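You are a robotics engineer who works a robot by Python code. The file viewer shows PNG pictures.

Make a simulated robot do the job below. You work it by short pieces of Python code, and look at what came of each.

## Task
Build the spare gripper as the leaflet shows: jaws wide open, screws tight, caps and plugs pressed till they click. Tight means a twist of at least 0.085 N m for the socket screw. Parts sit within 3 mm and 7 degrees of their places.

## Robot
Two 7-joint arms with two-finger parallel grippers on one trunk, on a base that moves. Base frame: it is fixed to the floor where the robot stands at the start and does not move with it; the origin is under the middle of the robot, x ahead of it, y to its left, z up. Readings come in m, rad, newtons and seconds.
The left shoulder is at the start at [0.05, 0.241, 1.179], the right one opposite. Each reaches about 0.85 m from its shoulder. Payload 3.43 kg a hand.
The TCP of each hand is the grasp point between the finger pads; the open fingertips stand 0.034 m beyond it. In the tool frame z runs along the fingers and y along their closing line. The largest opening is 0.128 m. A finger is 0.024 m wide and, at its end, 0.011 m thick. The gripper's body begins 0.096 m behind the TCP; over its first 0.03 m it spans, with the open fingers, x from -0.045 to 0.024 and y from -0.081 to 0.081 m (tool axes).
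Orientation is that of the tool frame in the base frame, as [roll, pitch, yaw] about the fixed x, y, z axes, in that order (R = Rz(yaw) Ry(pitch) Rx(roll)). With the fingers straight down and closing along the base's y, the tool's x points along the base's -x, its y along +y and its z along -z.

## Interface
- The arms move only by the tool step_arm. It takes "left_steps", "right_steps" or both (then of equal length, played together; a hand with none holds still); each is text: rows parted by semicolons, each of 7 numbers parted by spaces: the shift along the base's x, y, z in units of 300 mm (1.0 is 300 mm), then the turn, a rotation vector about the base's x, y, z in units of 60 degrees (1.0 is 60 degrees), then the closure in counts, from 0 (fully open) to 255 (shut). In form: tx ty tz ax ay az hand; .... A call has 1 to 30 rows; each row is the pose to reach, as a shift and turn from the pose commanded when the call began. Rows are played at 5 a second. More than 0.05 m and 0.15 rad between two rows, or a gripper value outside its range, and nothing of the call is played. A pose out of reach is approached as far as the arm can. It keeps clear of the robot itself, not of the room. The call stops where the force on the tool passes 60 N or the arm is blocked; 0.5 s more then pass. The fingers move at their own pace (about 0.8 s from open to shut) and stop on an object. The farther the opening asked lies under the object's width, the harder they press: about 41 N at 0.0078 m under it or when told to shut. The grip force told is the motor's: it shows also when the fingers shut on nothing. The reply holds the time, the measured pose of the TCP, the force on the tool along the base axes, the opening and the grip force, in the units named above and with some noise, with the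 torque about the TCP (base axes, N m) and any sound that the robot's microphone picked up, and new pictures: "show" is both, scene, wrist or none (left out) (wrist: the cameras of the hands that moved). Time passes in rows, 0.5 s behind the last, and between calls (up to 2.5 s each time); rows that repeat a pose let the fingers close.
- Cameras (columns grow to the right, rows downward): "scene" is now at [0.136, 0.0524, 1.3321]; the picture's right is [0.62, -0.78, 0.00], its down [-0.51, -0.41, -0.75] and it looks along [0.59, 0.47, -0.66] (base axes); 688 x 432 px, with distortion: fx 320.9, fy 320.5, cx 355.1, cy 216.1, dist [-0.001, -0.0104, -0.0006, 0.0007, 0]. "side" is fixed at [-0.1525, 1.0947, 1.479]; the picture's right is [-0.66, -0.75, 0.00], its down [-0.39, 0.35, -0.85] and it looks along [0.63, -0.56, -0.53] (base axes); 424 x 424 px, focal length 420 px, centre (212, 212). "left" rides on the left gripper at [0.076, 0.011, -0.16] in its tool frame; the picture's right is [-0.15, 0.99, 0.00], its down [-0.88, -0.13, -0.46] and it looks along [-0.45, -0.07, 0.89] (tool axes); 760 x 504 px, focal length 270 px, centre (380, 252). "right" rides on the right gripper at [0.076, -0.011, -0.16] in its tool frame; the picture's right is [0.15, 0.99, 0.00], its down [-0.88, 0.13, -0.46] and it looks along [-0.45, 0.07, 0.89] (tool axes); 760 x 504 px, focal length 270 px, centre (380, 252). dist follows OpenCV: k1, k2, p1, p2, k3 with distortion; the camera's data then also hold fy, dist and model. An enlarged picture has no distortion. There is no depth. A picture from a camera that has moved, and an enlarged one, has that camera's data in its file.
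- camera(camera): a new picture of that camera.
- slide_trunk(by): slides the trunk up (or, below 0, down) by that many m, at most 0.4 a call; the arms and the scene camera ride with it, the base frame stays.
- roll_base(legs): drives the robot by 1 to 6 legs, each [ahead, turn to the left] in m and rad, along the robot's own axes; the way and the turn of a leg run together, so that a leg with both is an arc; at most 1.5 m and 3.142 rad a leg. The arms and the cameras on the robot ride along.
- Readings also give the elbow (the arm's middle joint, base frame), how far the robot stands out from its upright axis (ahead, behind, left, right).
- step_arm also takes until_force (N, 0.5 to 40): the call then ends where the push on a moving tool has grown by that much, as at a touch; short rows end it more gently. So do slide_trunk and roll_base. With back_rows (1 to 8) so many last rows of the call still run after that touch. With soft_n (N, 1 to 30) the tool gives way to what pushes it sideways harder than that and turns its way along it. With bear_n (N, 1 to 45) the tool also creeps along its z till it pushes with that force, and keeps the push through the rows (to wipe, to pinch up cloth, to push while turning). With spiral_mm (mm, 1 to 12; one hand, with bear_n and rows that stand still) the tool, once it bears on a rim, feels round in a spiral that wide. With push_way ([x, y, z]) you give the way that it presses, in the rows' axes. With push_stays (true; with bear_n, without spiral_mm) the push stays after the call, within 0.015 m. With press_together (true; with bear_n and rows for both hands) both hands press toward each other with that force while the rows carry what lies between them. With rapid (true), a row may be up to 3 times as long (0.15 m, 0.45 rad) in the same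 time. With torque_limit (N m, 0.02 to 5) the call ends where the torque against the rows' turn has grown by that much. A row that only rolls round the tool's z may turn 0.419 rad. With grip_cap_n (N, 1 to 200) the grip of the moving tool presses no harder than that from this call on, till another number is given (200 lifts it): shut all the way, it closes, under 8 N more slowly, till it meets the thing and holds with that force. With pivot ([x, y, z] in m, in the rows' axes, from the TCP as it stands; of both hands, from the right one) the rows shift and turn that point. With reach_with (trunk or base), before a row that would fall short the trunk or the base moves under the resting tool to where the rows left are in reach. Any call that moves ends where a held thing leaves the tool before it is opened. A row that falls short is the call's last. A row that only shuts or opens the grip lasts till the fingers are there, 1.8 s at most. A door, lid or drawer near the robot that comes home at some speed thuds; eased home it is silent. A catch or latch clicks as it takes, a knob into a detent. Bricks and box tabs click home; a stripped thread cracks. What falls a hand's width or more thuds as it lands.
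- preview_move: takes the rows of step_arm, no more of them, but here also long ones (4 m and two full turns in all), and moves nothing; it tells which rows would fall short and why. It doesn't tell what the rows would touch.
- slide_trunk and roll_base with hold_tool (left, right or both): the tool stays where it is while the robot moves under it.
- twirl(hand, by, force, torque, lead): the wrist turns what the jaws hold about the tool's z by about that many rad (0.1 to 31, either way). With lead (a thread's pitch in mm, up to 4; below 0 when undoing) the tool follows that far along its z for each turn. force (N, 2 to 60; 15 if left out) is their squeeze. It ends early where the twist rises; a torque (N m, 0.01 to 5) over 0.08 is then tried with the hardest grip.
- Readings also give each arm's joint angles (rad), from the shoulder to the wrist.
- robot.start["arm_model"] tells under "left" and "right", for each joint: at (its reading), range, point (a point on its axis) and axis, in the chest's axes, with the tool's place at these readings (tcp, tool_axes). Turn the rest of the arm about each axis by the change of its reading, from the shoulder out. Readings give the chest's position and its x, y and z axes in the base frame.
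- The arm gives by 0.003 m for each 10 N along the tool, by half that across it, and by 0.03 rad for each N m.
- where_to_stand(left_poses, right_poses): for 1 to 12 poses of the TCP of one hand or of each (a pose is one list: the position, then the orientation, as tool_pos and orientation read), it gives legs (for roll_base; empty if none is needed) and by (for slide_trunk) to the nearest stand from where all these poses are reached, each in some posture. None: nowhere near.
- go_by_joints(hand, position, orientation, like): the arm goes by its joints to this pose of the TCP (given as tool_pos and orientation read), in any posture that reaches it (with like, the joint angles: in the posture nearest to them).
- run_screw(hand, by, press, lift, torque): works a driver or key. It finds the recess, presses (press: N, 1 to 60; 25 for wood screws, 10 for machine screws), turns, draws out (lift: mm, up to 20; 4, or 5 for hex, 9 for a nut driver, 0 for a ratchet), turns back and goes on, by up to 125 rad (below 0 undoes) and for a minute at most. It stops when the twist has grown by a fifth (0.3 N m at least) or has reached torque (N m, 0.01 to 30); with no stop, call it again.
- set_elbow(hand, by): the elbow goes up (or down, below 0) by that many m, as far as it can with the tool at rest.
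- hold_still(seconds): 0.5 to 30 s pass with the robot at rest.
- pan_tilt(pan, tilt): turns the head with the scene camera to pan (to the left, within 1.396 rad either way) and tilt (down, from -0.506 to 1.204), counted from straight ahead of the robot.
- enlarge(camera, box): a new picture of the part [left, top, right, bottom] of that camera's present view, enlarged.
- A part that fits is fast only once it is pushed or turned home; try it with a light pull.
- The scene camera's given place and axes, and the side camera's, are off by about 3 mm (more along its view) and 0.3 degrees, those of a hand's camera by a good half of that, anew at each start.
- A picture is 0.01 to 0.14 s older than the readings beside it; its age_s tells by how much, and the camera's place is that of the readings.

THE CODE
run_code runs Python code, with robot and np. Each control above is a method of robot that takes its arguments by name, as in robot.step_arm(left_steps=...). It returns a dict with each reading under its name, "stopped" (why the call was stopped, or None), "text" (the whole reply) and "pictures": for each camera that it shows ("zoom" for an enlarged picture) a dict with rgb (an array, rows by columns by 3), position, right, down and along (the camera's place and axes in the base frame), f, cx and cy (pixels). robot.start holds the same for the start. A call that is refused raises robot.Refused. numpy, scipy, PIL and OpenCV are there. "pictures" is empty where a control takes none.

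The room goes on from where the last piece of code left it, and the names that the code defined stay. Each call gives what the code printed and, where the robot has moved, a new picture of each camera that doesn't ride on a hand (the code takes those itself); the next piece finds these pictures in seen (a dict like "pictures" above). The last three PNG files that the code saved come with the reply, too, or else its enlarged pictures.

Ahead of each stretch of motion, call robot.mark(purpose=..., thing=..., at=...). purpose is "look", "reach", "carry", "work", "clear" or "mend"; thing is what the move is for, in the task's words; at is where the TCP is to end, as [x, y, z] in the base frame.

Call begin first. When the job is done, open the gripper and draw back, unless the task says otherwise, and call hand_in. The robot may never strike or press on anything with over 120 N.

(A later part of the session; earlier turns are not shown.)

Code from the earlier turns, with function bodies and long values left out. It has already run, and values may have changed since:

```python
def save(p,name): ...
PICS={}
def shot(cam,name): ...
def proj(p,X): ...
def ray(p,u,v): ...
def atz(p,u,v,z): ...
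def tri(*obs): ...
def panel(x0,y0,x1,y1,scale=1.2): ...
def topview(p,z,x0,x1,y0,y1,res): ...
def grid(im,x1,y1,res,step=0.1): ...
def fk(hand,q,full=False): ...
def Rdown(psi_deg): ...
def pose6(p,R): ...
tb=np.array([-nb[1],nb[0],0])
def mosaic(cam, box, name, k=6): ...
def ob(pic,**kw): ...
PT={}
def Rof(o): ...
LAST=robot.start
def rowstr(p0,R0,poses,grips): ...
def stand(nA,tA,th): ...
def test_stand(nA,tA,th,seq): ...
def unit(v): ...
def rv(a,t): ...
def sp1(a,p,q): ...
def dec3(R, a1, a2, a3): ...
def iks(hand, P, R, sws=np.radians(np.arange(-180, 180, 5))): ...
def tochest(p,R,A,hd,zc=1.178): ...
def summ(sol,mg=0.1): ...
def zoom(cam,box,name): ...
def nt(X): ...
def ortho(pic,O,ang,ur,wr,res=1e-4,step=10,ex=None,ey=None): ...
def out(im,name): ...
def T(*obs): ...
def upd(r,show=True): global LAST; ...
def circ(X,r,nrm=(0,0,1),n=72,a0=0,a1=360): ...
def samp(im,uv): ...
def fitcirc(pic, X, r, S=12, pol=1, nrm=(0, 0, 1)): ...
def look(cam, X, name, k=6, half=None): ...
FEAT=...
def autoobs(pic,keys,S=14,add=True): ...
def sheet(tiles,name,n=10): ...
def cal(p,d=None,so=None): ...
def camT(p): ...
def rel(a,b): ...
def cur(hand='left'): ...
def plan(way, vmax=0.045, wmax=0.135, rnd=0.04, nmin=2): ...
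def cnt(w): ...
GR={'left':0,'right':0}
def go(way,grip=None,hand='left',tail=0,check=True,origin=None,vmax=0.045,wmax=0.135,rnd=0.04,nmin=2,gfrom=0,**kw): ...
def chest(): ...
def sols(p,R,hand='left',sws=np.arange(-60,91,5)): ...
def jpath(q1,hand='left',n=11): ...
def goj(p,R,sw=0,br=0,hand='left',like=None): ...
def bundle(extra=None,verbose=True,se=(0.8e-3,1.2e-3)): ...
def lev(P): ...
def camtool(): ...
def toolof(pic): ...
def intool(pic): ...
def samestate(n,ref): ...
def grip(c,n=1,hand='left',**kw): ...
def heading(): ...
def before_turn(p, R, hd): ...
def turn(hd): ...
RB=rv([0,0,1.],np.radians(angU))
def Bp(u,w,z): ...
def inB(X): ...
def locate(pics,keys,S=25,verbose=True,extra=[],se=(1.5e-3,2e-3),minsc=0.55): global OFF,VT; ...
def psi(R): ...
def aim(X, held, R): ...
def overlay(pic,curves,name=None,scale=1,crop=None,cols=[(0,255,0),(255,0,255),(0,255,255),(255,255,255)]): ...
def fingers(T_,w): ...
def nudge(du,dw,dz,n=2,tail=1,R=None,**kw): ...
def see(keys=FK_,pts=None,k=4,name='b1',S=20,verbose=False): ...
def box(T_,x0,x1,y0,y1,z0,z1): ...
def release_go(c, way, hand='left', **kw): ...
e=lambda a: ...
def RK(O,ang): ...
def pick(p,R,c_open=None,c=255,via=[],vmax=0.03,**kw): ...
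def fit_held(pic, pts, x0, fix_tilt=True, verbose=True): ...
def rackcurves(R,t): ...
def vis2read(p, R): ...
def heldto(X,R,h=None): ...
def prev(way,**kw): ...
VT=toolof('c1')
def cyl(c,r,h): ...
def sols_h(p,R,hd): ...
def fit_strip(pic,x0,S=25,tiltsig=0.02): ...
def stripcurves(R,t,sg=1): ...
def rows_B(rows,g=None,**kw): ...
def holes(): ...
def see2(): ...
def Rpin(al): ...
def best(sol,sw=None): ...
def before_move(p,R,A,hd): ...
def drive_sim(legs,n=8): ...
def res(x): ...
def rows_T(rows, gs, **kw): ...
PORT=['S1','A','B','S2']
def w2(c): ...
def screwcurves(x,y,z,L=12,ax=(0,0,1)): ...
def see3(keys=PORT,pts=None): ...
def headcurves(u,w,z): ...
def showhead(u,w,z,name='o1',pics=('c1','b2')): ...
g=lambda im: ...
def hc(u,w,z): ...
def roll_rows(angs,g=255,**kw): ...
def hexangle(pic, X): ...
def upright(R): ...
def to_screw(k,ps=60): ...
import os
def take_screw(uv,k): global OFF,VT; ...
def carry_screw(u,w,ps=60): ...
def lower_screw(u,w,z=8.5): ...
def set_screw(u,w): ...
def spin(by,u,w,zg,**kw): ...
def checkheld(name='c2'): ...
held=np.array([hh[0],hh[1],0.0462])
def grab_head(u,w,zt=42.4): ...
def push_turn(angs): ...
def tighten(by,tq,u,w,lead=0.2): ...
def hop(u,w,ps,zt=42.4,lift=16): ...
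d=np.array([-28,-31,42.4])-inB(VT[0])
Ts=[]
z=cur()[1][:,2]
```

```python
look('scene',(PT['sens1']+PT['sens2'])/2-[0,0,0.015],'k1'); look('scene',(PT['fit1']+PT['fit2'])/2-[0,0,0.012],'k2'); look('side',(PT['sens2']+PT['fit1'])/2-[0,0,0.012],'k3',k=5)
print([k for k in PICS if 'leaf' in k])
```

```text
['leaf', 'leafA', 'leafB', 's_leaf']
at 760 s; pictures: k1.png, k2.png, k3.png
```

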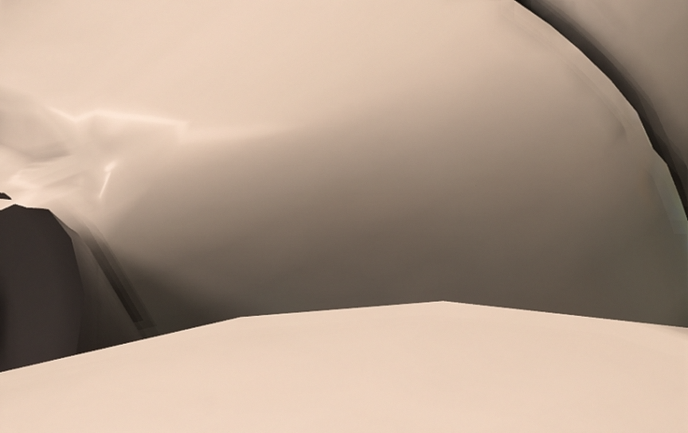

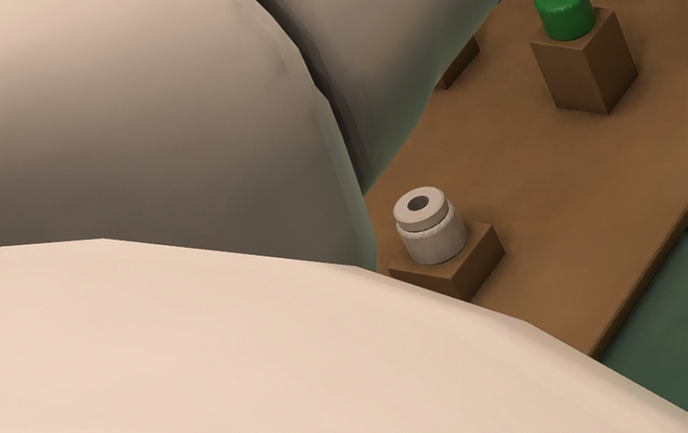

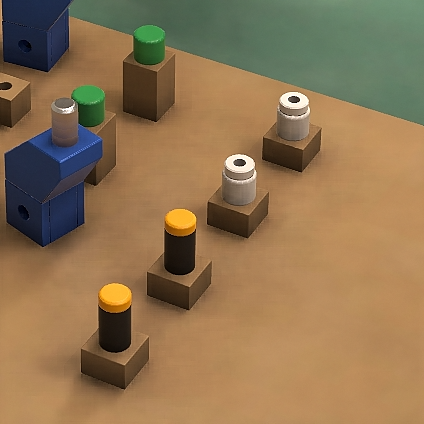

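View /workdir/runs/start0/sheet.png

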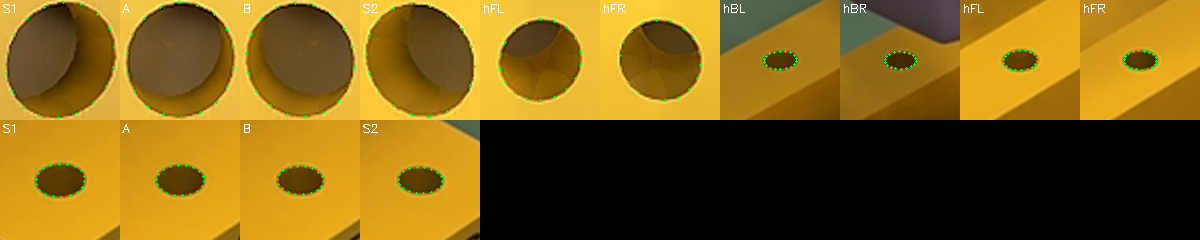

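```python
cs=[]
for k,r_,h in (('sens1',0.007,0.026),('sens2',0.007,0.026),('fit1',0.008,0.019),('fit2',0.008,0.019)):
    cs+=[circ(PT[k],r_,a1=359.9),circ(PT[k]-[0,0,h],r_,a1=359.9)]
out(overlay('k3',cs,scale=3),'o1')
for n in ('leafA','leafB','s_leaf'): print(n,PICS[n]['rgb'].shape)
print([f for f in sorted(os.listdir('.')) if f.endswith('png')])
```

```text
leafA (433, 688, 3)
leafB (433, 688, 3)
s_leaf (424, 424, 3)
['H1.png', 'H1body.png', 'H1kit.png', 'H3body.png', 'H3hand.png', 'H4hand.png', 'H8kit.png', 'L0kit.png', 'L1.png', 'L1kit.png', 'L2.png', 'L2kit.png', 'L2pin.png', 'L2rA.png', 'L2rB.png', 'L3.png', 'L3body.png', 'L5.png', 'L6.png', 'L7kit.png', 'L8kit.png', 'R0kit.png', 'R1.png', 'S0kit.png', 'S4hand.png', 'a1.png', 'a2.png', 'b0.png', 'b1.png', 'b2.png', 'b3.png', 'c1.png', 'c2.png', 'c3.png', 'c4.png', 'c5.png', 'fA.png', 'fB.png', 'h0.png', 'h_body.png', 'h_kit0.png', 'h_panel.png', 'k1.png', 'k2.png', 'k3.png', 'l_base.png', 'leaf.png', 'leafA.png', 'leafB.png', 'left.png', 'left0.png', 'o1.png', 'o2.png', 'pan0.png', 'pan1.png', 'pan2.png', 'r_base.png', 'right.png', 'right0.png', 's0.png', 's_base.png', 's_body.png', 's_hand.png', 's_k1.png', 's_k2.png', 's_k3.png', 's_kit1.png', 's_leaf.png', 's_panel.png', 'sheet.png', 'tv1.png', 'tv2.png', 'v1.png', 'v2.png', 'v3.png', 'z.png']
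at 760 s; pictures: o1.png
```

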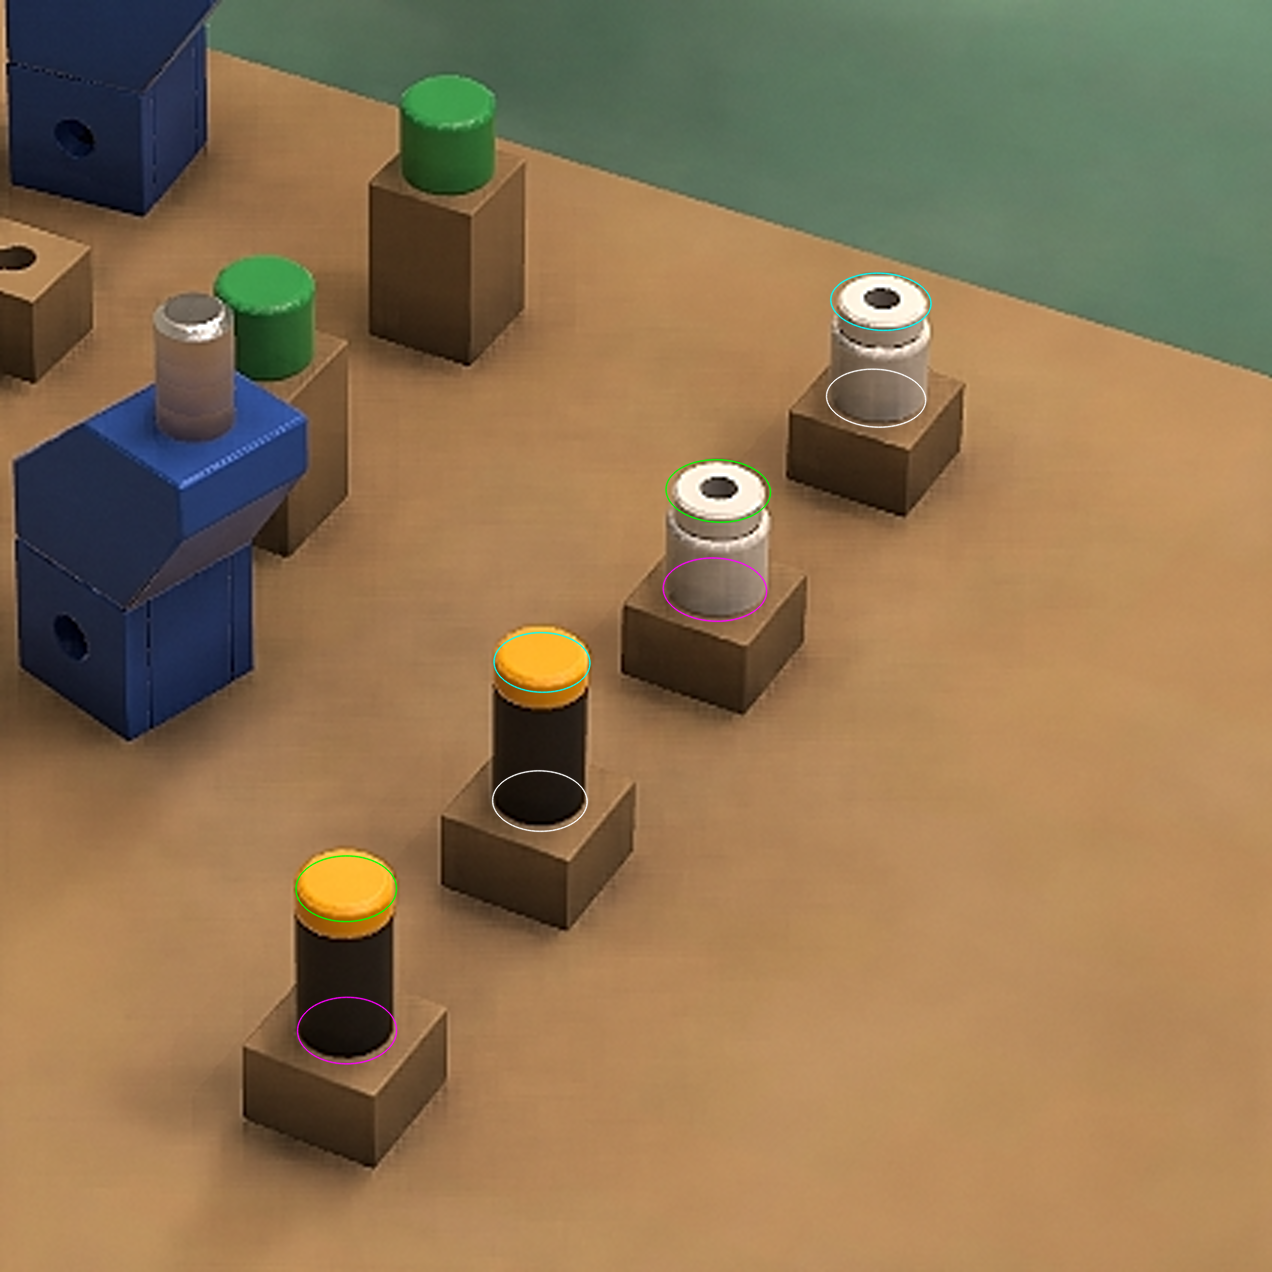

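View /workdir/runs/start0/leafB.png

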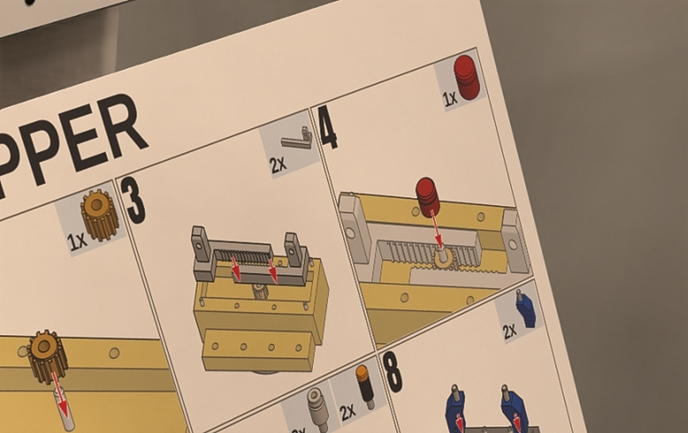

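```python
look('side',Bp(0,-10,-25),'k1',k=6); look('scene',Bp(0,-50,-35),'k2',k=5)
cs=[circ(Bp(0,0,-61),0.05,a1=359.9),circ(Bp(0,0,-51),0.05,a1=359.9),np.array([Bp(-80,-77,-24),Bp(80,-77,-24),Bp(80,-77,-61),Bp(-80,-77,-61),Bp(-80,-77,-24)])]
out(overlay('k1',cs,scale=2),'o1')
```

```text
at 760 s; pictures: k1.png, k2.png, o1.png
```

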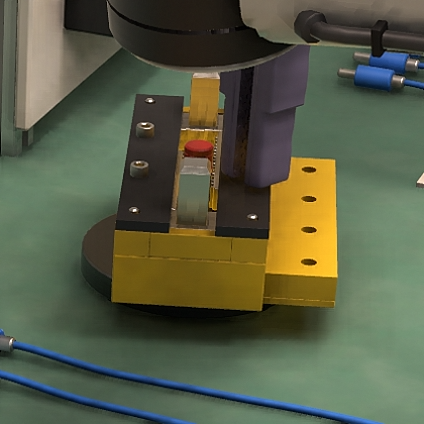

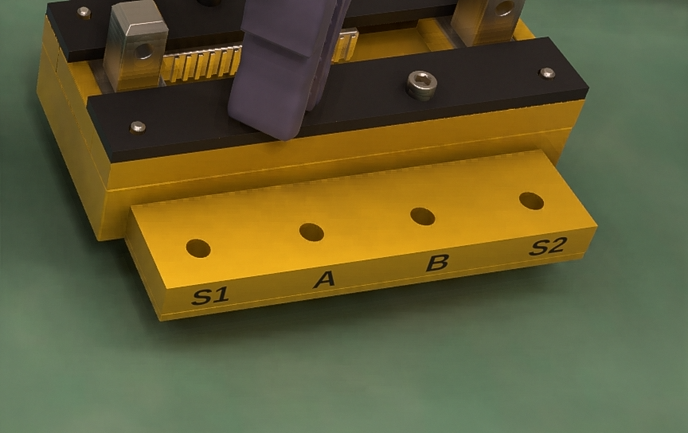

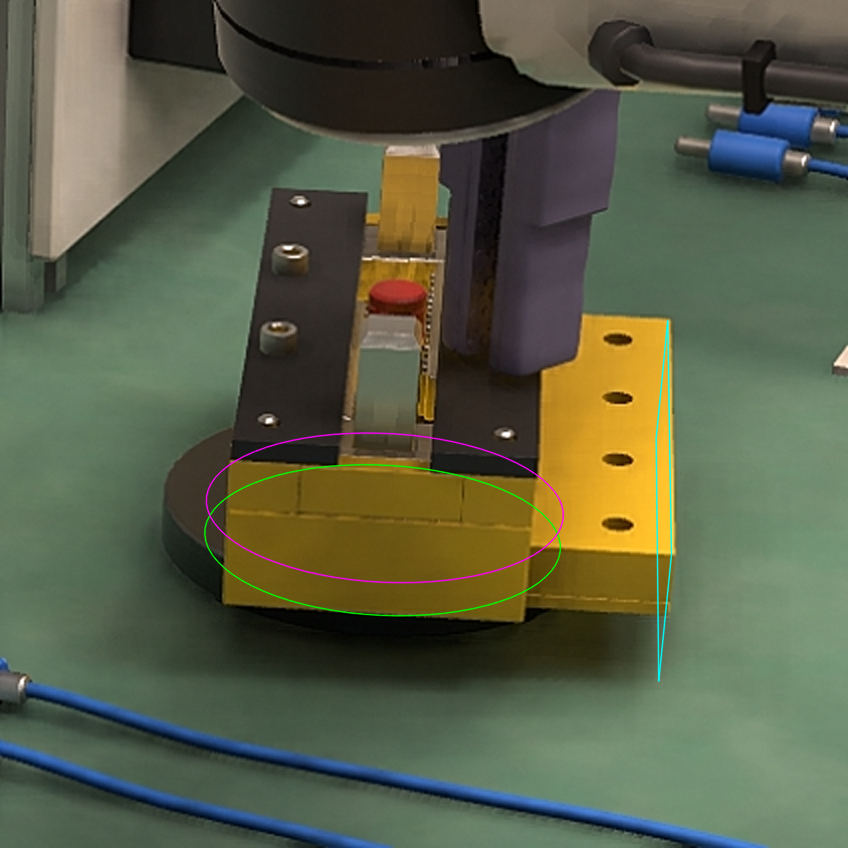

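```python
def release_go(c,way,hand='left',tail=1,**kw):
    # open in place, then flow on through the way in the same call
    p0,R0=cur(hand); w=[(p0,R0)]+[(np.array(p,float),R0 if R is None else Rdown(R) if np.isscalar(R) else R) for p,R in way]
    g2=kw.pop('grip2',c); gfrom=kw.pop('gfrom',1)
    rows,wi=plan(w,kw.pop('vmax',0.045),0.135,kw.pop('rnd',0.04)); n0=kw.pop('n0',1)
    s=rowstr(p0,R0,[(p0,R0)]*n0+rows+[rows[-1]]*tail,[c]*n0+[g2 if x>=gfrom else c for x in wi]+[g2]*tail)
    t=robot.preview_move(**{hand+'_steps':s})['text']
    if 'would fall short' in t: print('PREVIEW',t); raise RuntimeError('short')
    GR[hand]=g2; return upd(robot.step_arm(**{hand+'_steps':s},**kw))
OFF0=np.array([0.001,-0.001,-0.002])
def to_part(k,ps,thing,zh=0.048,c1=0.020,c2=0.030,zt=1.02,up=0.06,zg=0.02):
    robot.mark(purpose='reach',thing=thing,at=[float(v) for v in PT[k]+[0,0,zg]])
    p0=cur()[0]; X=PT[k]+OFF0
    r=release_go(cnt(c1),[(p0+[0,0,min(up,zt-p0[2])],None),(np.r_[(p0+0.06*tb)[:2],zt],None),([X[0],X[1],zt],ps),(X+[0,0,zh],ps)],rnd=0.03,grip2=cnt(c2),gfrom=2)
    look('left',PT[k],'c1',k=4)
to_part('fit2',60,'plug (silver fitting)',zh=0.052)
FEAT['fit1']=(0.003,1); FEAT['fit2']=(0.003,1)
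locate('c1',['fit1','fit2'])
out(overlay('c1',[circ(PT[k],0.003,a1=359.9) for k in ('fit1','fit2')]+[circ(PT['fit2']-[0,0,z],0.008,a1=359.9) for z in (0.005,0.019)],scale=1.5),'o1')
```

```text
t 764.7 stop: None | L [0.404  0.4822 0.9503] psi 59.16 z [-0.006 -0.006 -1.   ] F [-0.2, -0.7, -0.3] T [-0.01, 0.03, 0.01] w 0.0298 g 0.0 q [1.464, 2.244, -1.494, 2.154, -1.513, 1.534, -1.915]
    left joints allow a turn about the tool's z of : [1.047, -4.887]
locate left ['fit2'] rms 0.01 max 0.02 E [-0.7  1.2  0.1 -0.5 -0.3 -0. ]
  tool [0.4037 0.4839 0.9517] inB [-494.42   20.5    26.66] psi 59.06 z [-0.0077 -0.0068 -0.9999] OFF [ 0.3 -1.7 -1.4]
at 765 s; pictures: scene, side, c1.png, o1.png
```

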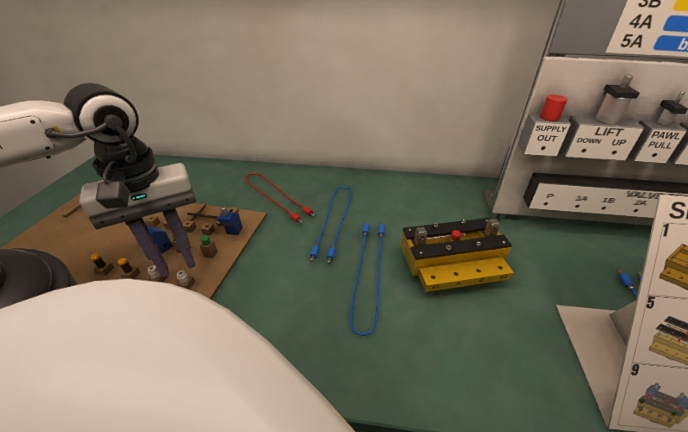

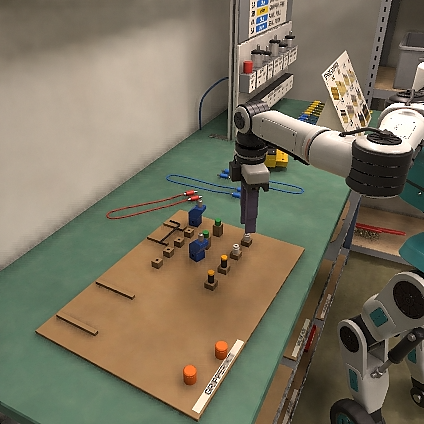

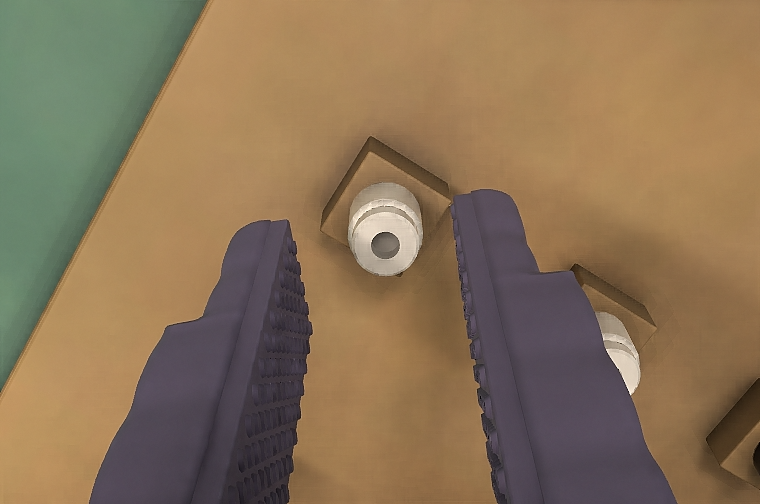

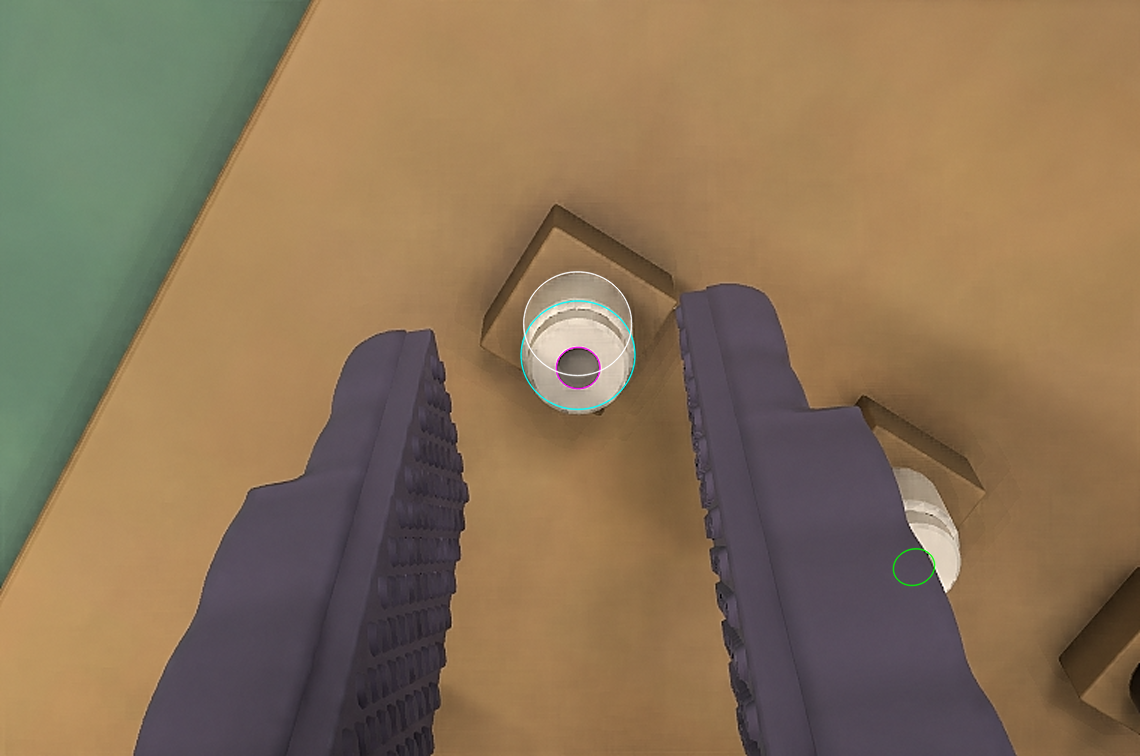

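```python
def take_part(k,zt,ps=60):
    p,R=vis2read(PT[k]+[0,0,zt],ps); return pick(p,R,vmax=0.016)
take_part('fit2',0.021)
look('left',cur()[0]+[0,0,-0.025],'c2')
p=intool('c2'); uv,o,sc,rr,_=fitcirc(p,np.array([0,0,0.021]),0.003,25,1); print(uv,sc,rr, atz(p,*uv,0.021))
out(overlay(p,[circ(atz(p,*uv,0.021),0.003,a1=359.9),circ(atz(p,*uv,0.021)+[0,0,0.019],0.008,a1=359.9)],scale=3,crop=(np.array([0,0,0.03]),120,100)),'o1')
```

```text
t 766.5 stop: None | L [0.4046 0.4848 0.9231] psi 60.14 z [ 0.001 -0.    -1.   ] F [0.3, 0.3, 0.5] T [0.0, 0.02, -0.01] w 0.0142 g 41.2 q [1.45, 2.241, -1.585, 2.15, -1.566, 1.44, -1.899]
    left_mean force : [0.15, 0.41, 0.13]
    right_mean force : [0.23, 0.03, -0.3]
    left joints allow a turn about the tool's z of : [1.047, -4.887]
[381.1546 255.5421] 0.5209559202194214 0.0027825067383509634 [0.0017 0.0001 0.021 ]
at 767 s; pictures: scene, side, c2.png, o1.png
```

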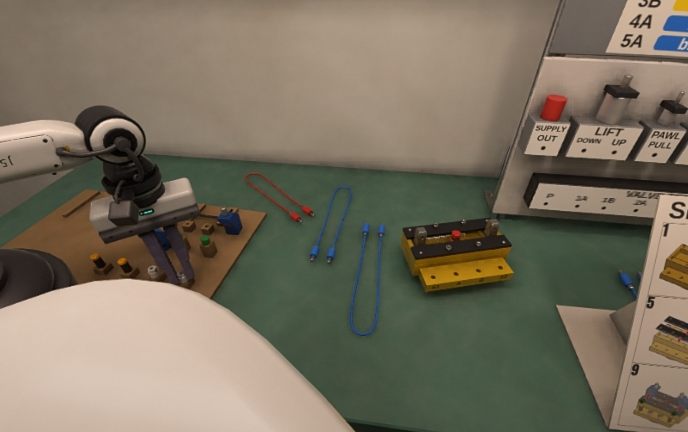

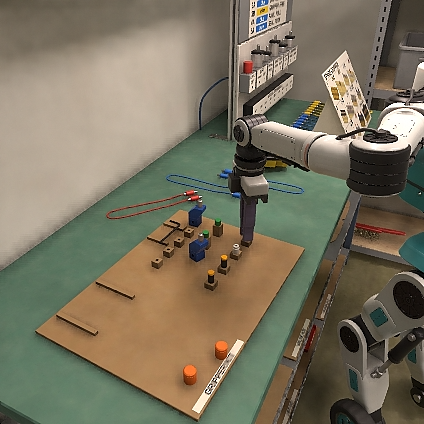

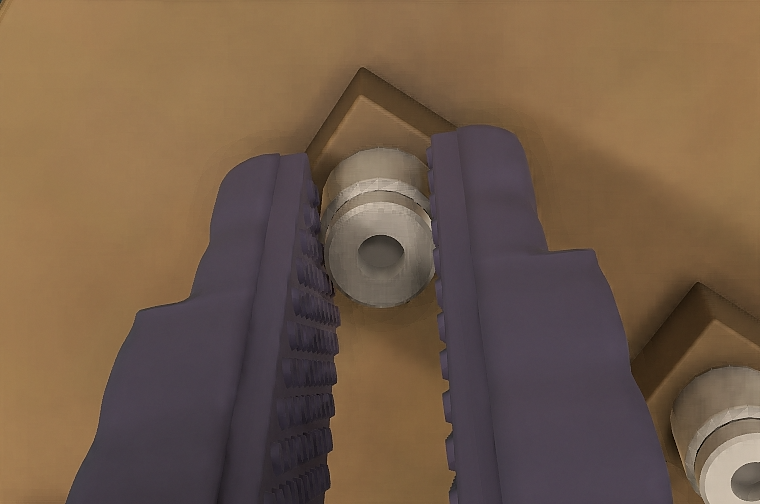

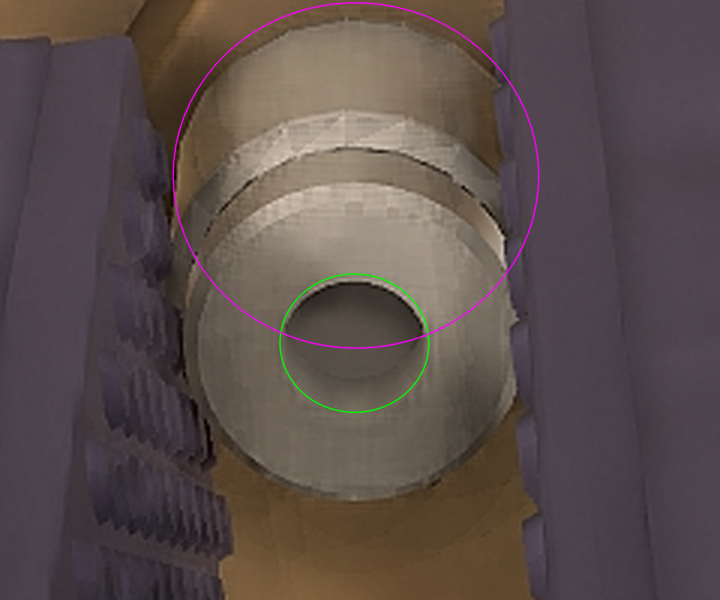

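```python
PORTU={'S1':-63,'A':-21,'B':21,'S2':63}
for k in PORTU: print(k,inB(PT[k]).round(2))
def carry_plug(port,thing,gap=0.014,ps=40,zt=1.012):
    p0=cur()[0]; Xh=PT[port]+[0,0,gap]-Rdown(ps)@held+OFF0
    robot.mark(purpose='carry',thing=thing,at=[float(v) for v in Xh-[0,0,gap+0.012]])
    go([(p0+[0,0,0.03],None),(np.r_[p0[:2],zt],None),(np.r_[(Xh+0.05*tb)[:2],zt-0.005],ps),(Xh+[0,0,0.018],ps),(Xh,ps)],rnd=0.025,tail=1)
held=np.array([0.0009,0,0.0535])
carry_plug('B','plug (silver fitting)')
see3(keys=['S1','A','B','S2'])
look('scene',VT[0]+VT[1]@held,'b2'); look('side',VT[0]+VT[1]@held,'b3')
def plugcurves(top,h,r,L,rs=0.004):
    f=lambda z,rr:VT[0]+circ(np.array([held[0],held[1],z]),rr,a1=359.9)@VT[1].T
    return [f(top,r-0.001),f(top+h,r),f(top+h+L,rs)]
cs=plugcurves(0.0227,0.019,0.008,0.012)+[circ(PT['B'],0.0042,a1=359.9)]
X=VT[0]+VT[1]@held
out(np.hstack([overlay('b1',cs,scale=4,crop=(X,60,75)),overlay('b2',cs,scale=4,crop=(X,60,75)),overlay('b3',cs,scale=4,crop=(X,60,75))]),'o1')
```

```text
S1 [-63. -63. -24.]
A [-21. -63. -24.]
B [ 21. -63. -24.]
S2 [ 63. -63. -24.]
t 770.1 stop: None | L [0.6747 0.0354 0.9654] psi 40.08 z [ 0.004  0.007 -1.   ] F [-1.7, 0.2, 0.1] T [-0.02, 0.02, 0.01] w 0.0142 g 40.9 q [1.501, 0.531, -1.374, 1.326, -1.676, 1.716, -1.375]
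    left joints allow a turn about the tool's z of : [1.571, -4.363]
held at [ 21.1  -61.65 -11.02] psi 39.94 z [-0.0022  0.0045 -1.    ] read [ 23.4 -59.8  40.4]
at 770 s; pictures: scene, side, b2.png, b3.png, o1.png
```

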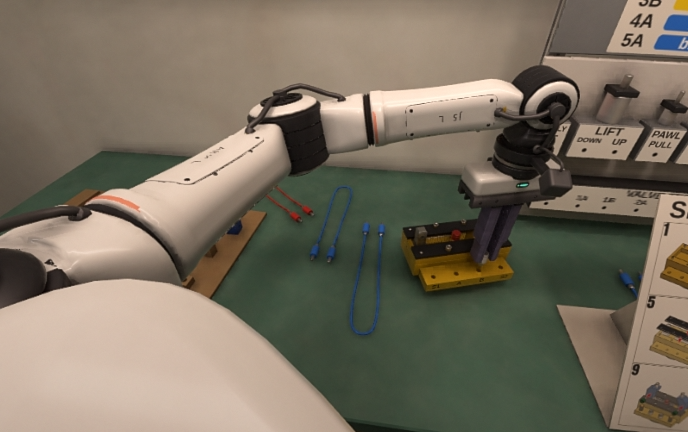

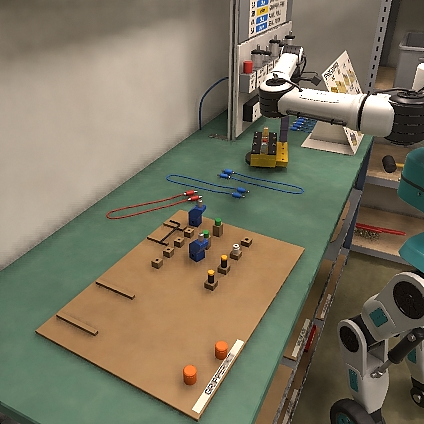

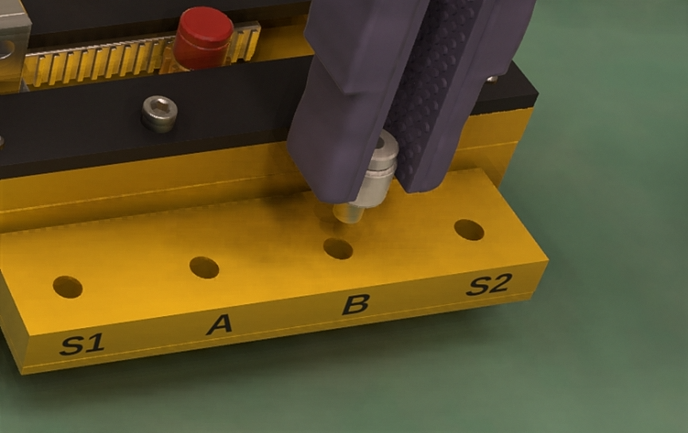

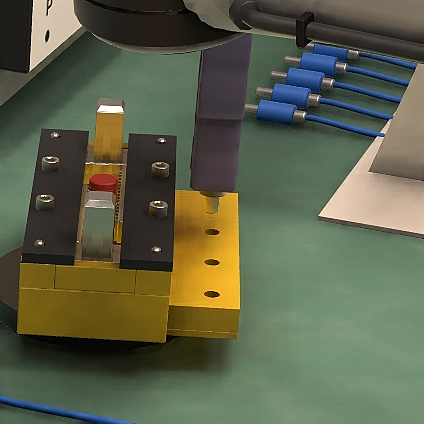

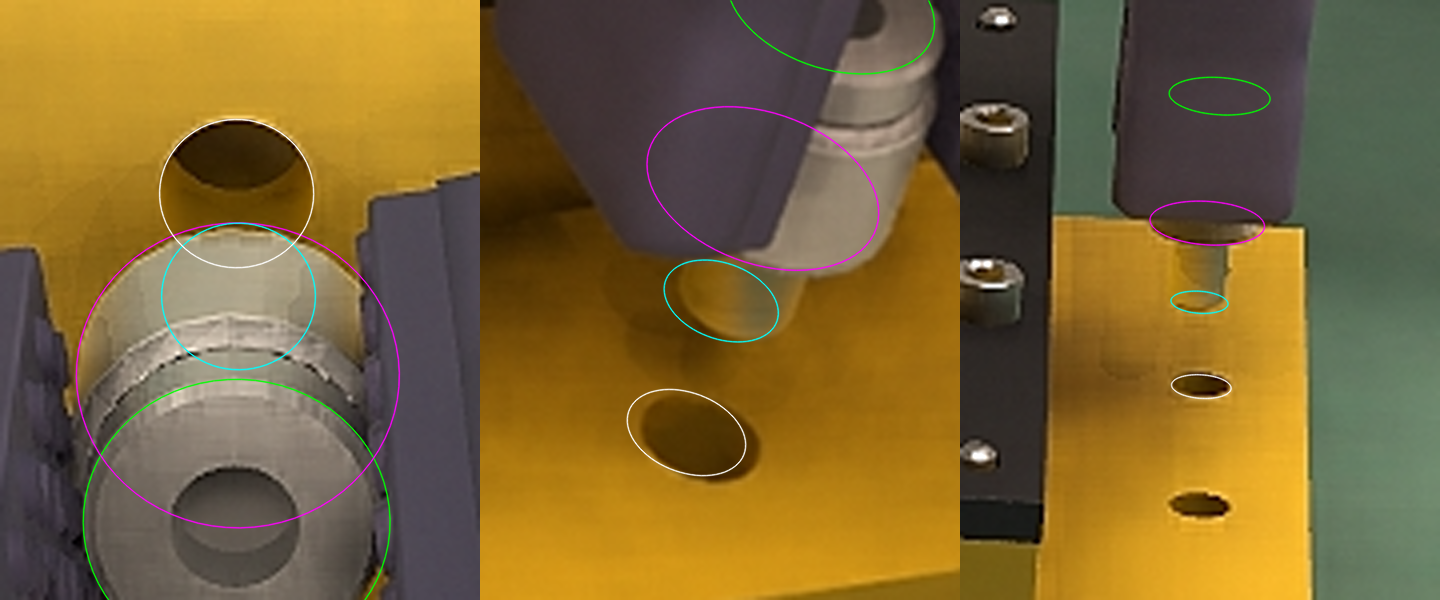

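```python
held=np.array([0.0009,0,0.0532])
def lower_plug(port,L=12,keys=PORT,uf=5):
    h=inB(VT[0]+VT[1]@held); d=inB(PT[port])-h; print(d)
    zs=np.r_[d[2]*0.35,d[2]*0.7,np.linspace(d[2]+1,d[2]-L-1,5)]
    rows_B([(d[0],d[1],z) for z in zs],until_force=uf); see3(keys=keys)
lower_plug('B',keys=['S1','A','S2'])
```

```text
[ -0.0962  -1.3482 -13.2807]
t 771.8 stop: stopped in row 6 (left hand): the force on the tool changed by as much as was asked; the commanded pose now lies on the row's line, as far along as the tool got | L [0.6699 0.0361 0.9522] psi 40.08 z [ 0.006  0.006 -1.   ] F [0.3, 0.3, 0.8] T [0.0, 0.01, 0.01] w 0.0142 g 40.8 q [1.478, 0.541, -1.381, 1.349, -1.686, 1.695, -1.365]
    left joints allow a turn about the tool's z of : [1.571, -4.363]
    stopped in row 6 (left hand) : the force on the tool changed by as much as was asked; the commanded pose now lies on the row's line, as far along as the tool got
held at [ 18.78 -64.07 -23.06] psi 39.89 z [-0.001   0.0032 -1.    ] read [ 19.8 -63.1  27.2]
at 772 s; pictures: scene, side, b1.png
```

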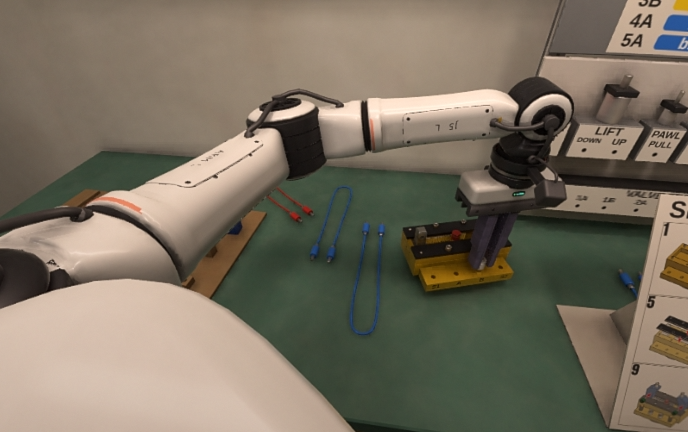

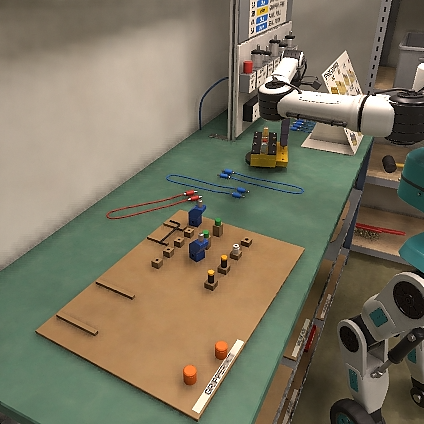

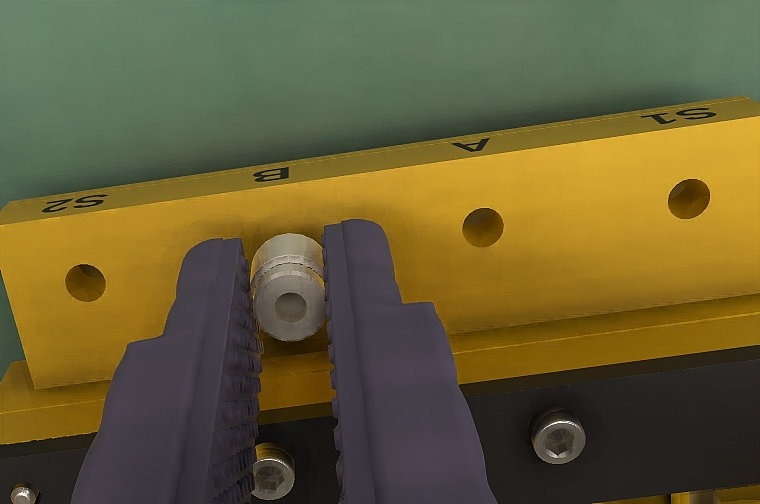

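```python
h=inB(VT[0]+VT[1]@held); d=inB(PT['B'])-h; d[2]=0
rows_B([d*0.4,d*0.8,d,d,d,d,d,d],bear_n=5); see3(keys=['S1','A','S2'])
```

```text
t 773.6 stop: None | L [0.6727 0.0351 0.9428] psi 40.08 z [ 0.006  0.006 -1.   ] F [-1.0, 0.4, 2.8] T [0.01, 0.04, 0.01] w 0.0142 g 40.4 q [1.463, 0.534, -1.389, 1.337, -1.698, 1.672, -1.372]
    left_mean force : [0.1, 0.23, 0.22]
    right_mean force : [-0.05, 0.05, 0.0]
    left joints allow a turn about the tool's z of : [1.571, -4.363]
held at [ 21.02 -63.32 -34.1 ] psi 39.90 z [-0.0007  0.0051 -1.    ] read [ 22.3 -61.6  17.8]
at 774 s; pictures: scene, side, b1.png
```

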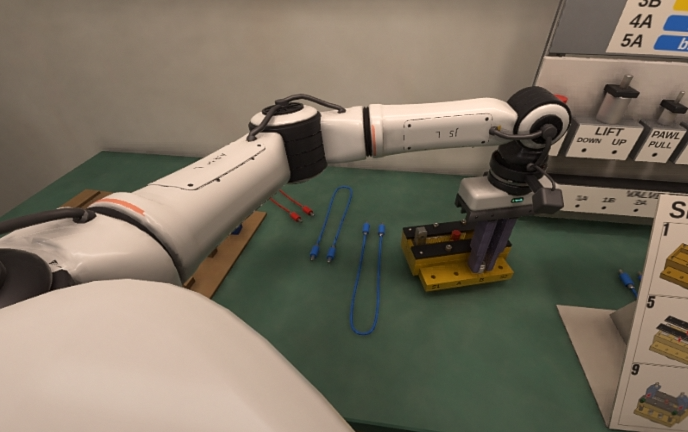

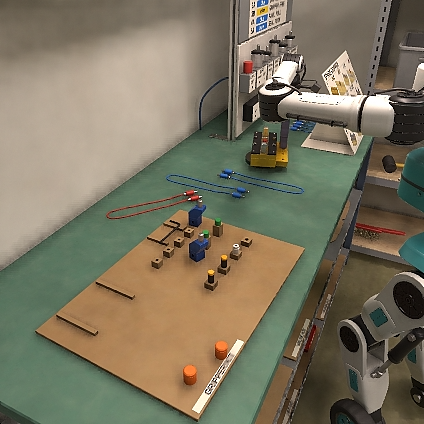

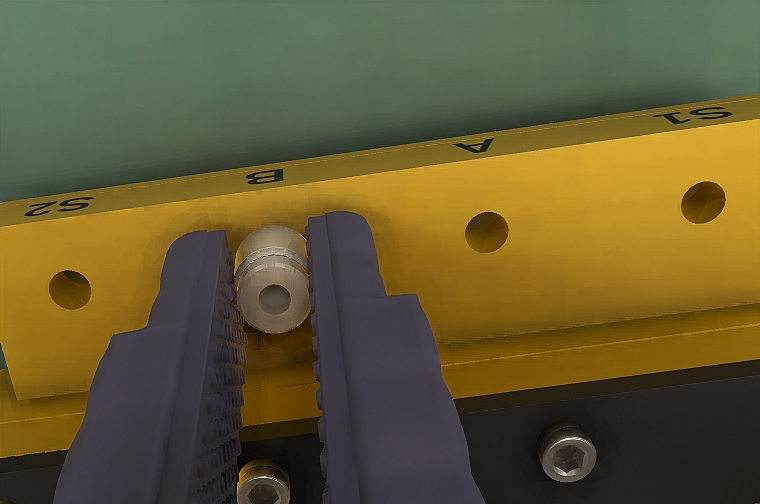

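```python
robot.mark(purpose='work',thing='plug (silver fitting)',at=[float(v) for v in cur()[0]-[0,0,0.002]])
r=rows_B([(0,0,-z) for z in (4,8,12,16)],until_force=23); see3(keys=['S1','A','S2'])
```

```text
t 775.2 stop: stopped in row 4 (left hand): the force on the tool changed by as much as was asked; the commanded pose now lies on the row's line, as far along as the tool got | L [0.6718 0.0346 0.9418] psi 40.09 z [ 0.003  0.009 -1.   ] F [-3.2, 3.1, 3.0] T [0.03, 0.05, -0.01] w 0.0142 g 40.9 q [1.461, 0.532, -1.389, 1.332, -1.698, 1.674, -1.374]
    left joints allow a turn about the tool's z of : [1.571, -4.363]
    heard : snap
    stopped in row 4 (left hand) : the force on the tool changed by as much as was asked; the commanded pose now lies on the row's line, as far along as the tool got
held at [ 20.81 -63.31 -35.19] psi 39.93 z [-0.0035  0.005  -1.    ] read [ 22.1 -62.6  16.8]
at 775 s; pictures: scene, side, b1.png
```

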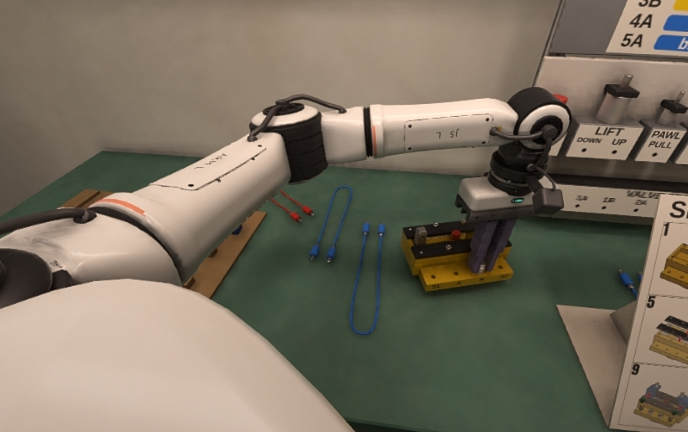

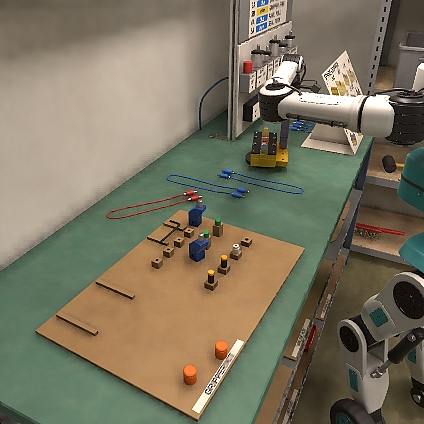

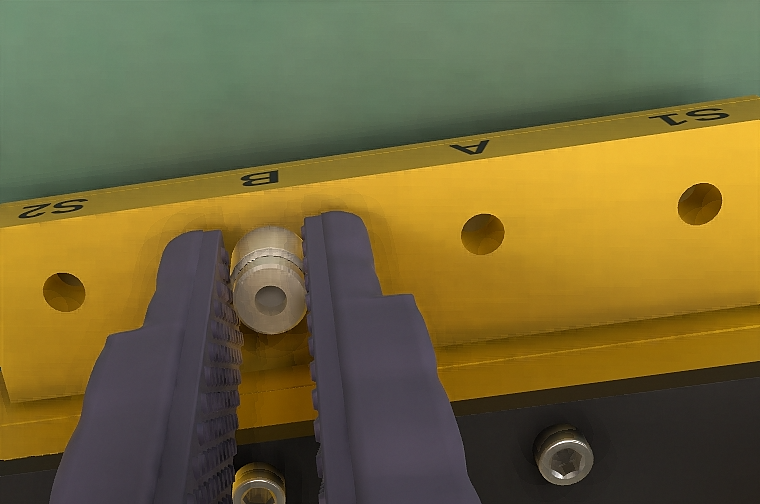

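```python
def pull(keys,F=4.5):
    z0=inB(VT[0])[2]; f0=LAST['left_force'][2]; dz=0.6*(max(f0,0)+F)
    r=rows_B([(0,0,dz*0.6),(0,0,dz),(0,0,dz)]); see3(keys=keys); rise=inB(VT[0])[2]-z0
    print('asked %.1f rise %.2f Fz'%(dz,rise),r['left_force'][2],r.get('left_mean force'))
    return r['left_force'][2]<-2 and rise<1.2
ok=pull(['S1','A','S2'])
if ok:
    to_part('fit1',60,'plug (silver fitting)',zh=0.052,c1=0.024,up=0.07)
    locate('c1',['fit1'])
    look('scene',PT['B'],'b2')
```

```text
t 775.8 stop: None | L [0.6718 0.0347 0.9418] psi 40.09 z [ 0.003  0.009 -1.   ] F [-1.4, 2.0, -5.8] T [-0.02, -0.07, 0.02] w 0.0142 g 41.2 q [1.461, 0.532, -1.389, 1.335, -1.698, 1.676, -1.37]
    left joints allow a turn about the tool's z of : [1.571, -4.363]
held at [ 20.81 -63.31 -35.19] psi 39.92 z [-0.0037  0.0044 -1.    ] read [ 22.1 -62.5  16.8]
asked 4.5 rise -0.00 Fz -5.8 None
t 781.0 stop: None | L [0.3874 0.5417 0.9545] psi 59.79 z [-0.001 -0.003 -1.   ] F [-0.4, -0.8, 0.4] T [0.0, -0.02, 0.01] w 0.0303 g 0.1 q [1.464, 2.313, -1.494, 1.998, -1.503, 1.543, -2.126]
    left joints allow a turn about the tool's z of : [0.873, -5.061]
locate left ['fit1'] rms 0.02 max 0.02 E [-0.9  1.8  0.2 -0.6 -0.3 -0.1]
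  tool [0.3863 0.5431 0.9556] inB [-550.99   45.19   30.63] psi 59.68 z [-0.0041 -0.003  -1.    ] OFF [ 1.1 -1.4 -1.1]
at 781 s; pictures: scene, side, b1.png, c1.png, b2.png
```

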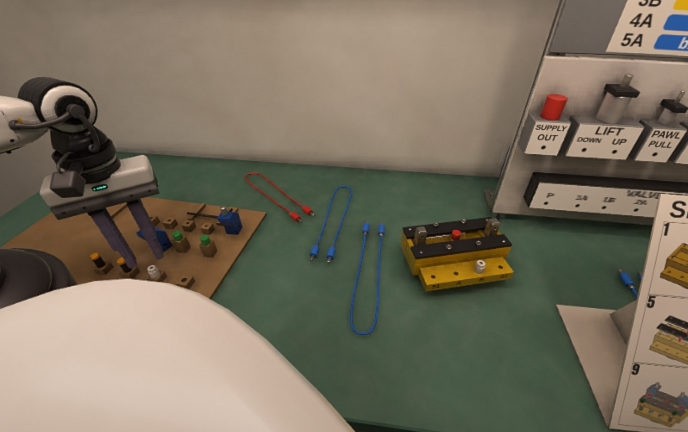

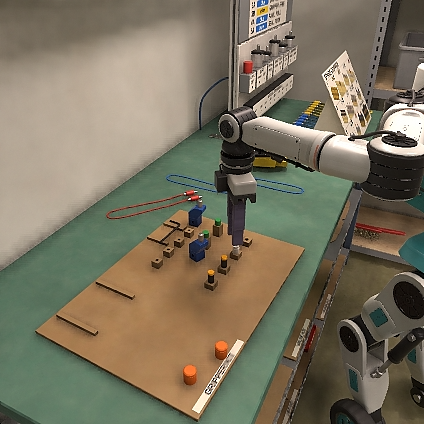

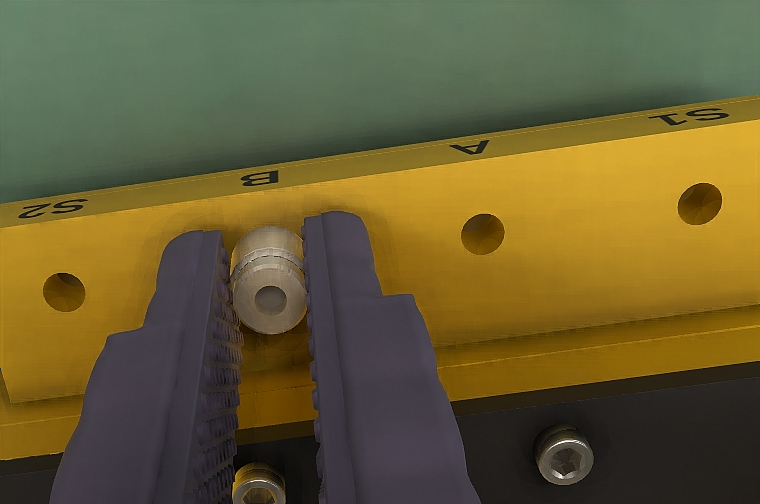

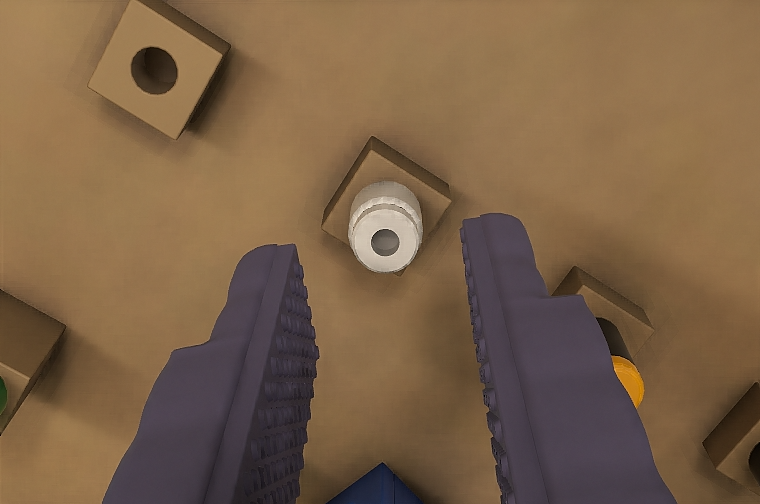

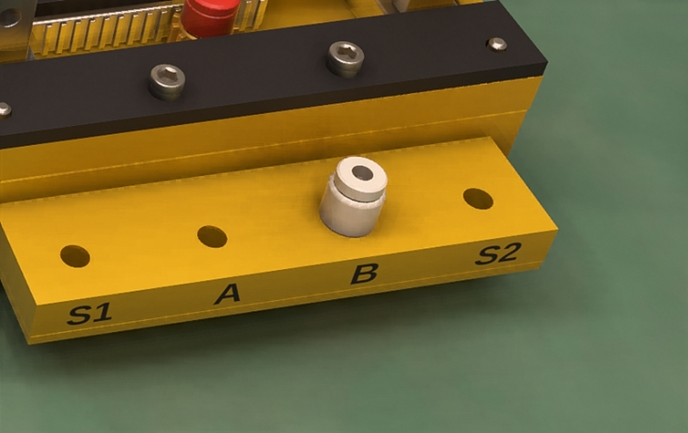

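```python
PT['hf2']=PT['fit2']-[0,0,0.019]; FEAT['hf2']=(0.005,1)
locate('c1',['fit1','hf2'])
take_part('fit1',0.021)
look('left',[cur()[0]+[0,0,-0.025],PT['hf2']],'c2',k=4); locate('c2',['fit1','hf2'],minsc=0.4)
top=VT[1].T@(PT['fit1']-VT[0]); print('top in tool',top*1000)
p=intool('c2'); uv,o,sc,rr,_=fitcirc(p,top,0.003,10,1); top=atz(p,*uv,top[2]); print(top*1000,sc)
held=top+[0,0,0.0305]
carry_plug('A','plug (silver fitting)',gap=0.012)
PT['pB']=PT['B']+[0,0,0.019]; FEAT['pB']=(0.003,1)
see3(keys=['S1','A','pB','S2'])
```

```text
locate left ['fit1', 'hf2'] rms 0.16 max 0.17 E [-0.9  1.8 -0.4 -0.7 -0.3 -1.9]
  tool [0.3862 0.543  0.9562] inB [-550.97   45.03   31.19] psi 59.77 z [-0.0034 -0.0034 -1.    ] OFF [ 1.2 -1.3 -1.7]
t 782.7 stop: None | L [0.3836 0.5368 0.9217] psi 60.37 z [ 0.003  0.002 -1.   ] F [-1.3, 0.6, 0.0] T [0.01, 0.05, -0.02] w 0.0141 g 41.2 q [1.461, 2.314, -1.604, 2.026, -1.555, 1.433, -2.094]
    left_mean force : [-0.37, 0.28, -0.25]
    right_mean force : [-0.09, -0.12, 0.13]
    left joints allow a turn about the tool's z of : [0.873, -5.061]
locate left ['fit1', 'hf2'] rms 0.39 max 0.44 E [  0.6   0.2  -4.   -0.    0.  -17.1]
  tool [0.3826 0.5376 0.9259] inB [-549.18   38.84    0.9 ] psi 61.06 z [ 0.0077 -0.0043 -1.    ] OFF [ 1.  -0.8 -4.2]
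top in tool [-3.9375 -0.5065 24.5876]
[-3.9902 -0.5948 24.5876] 0.4687332510948181
t 786.3 stop: None | L [0.643  0.0644 0.9651] psi 40.03 z [ 0.001 -0.004 -1.   ] F [0.4, -0.1, -0.2] T [-0.01, 0.01, 0.01] w 0.0141 g 41.0 q [1.471, 0.665, -1.34, 1.536, -1.655, 1.733, -1.306]
    left joints allow a turn about the tool's z of : [1.571, -4.363]
held at [-19.53 -62.31 -13.84] psi 39.76 z [ 0.0028 -0.0059 -1.    ] read [-19.2 -65.5  40.1]
at 786 s; pictures: scene, side, c2.png, b1.png
```

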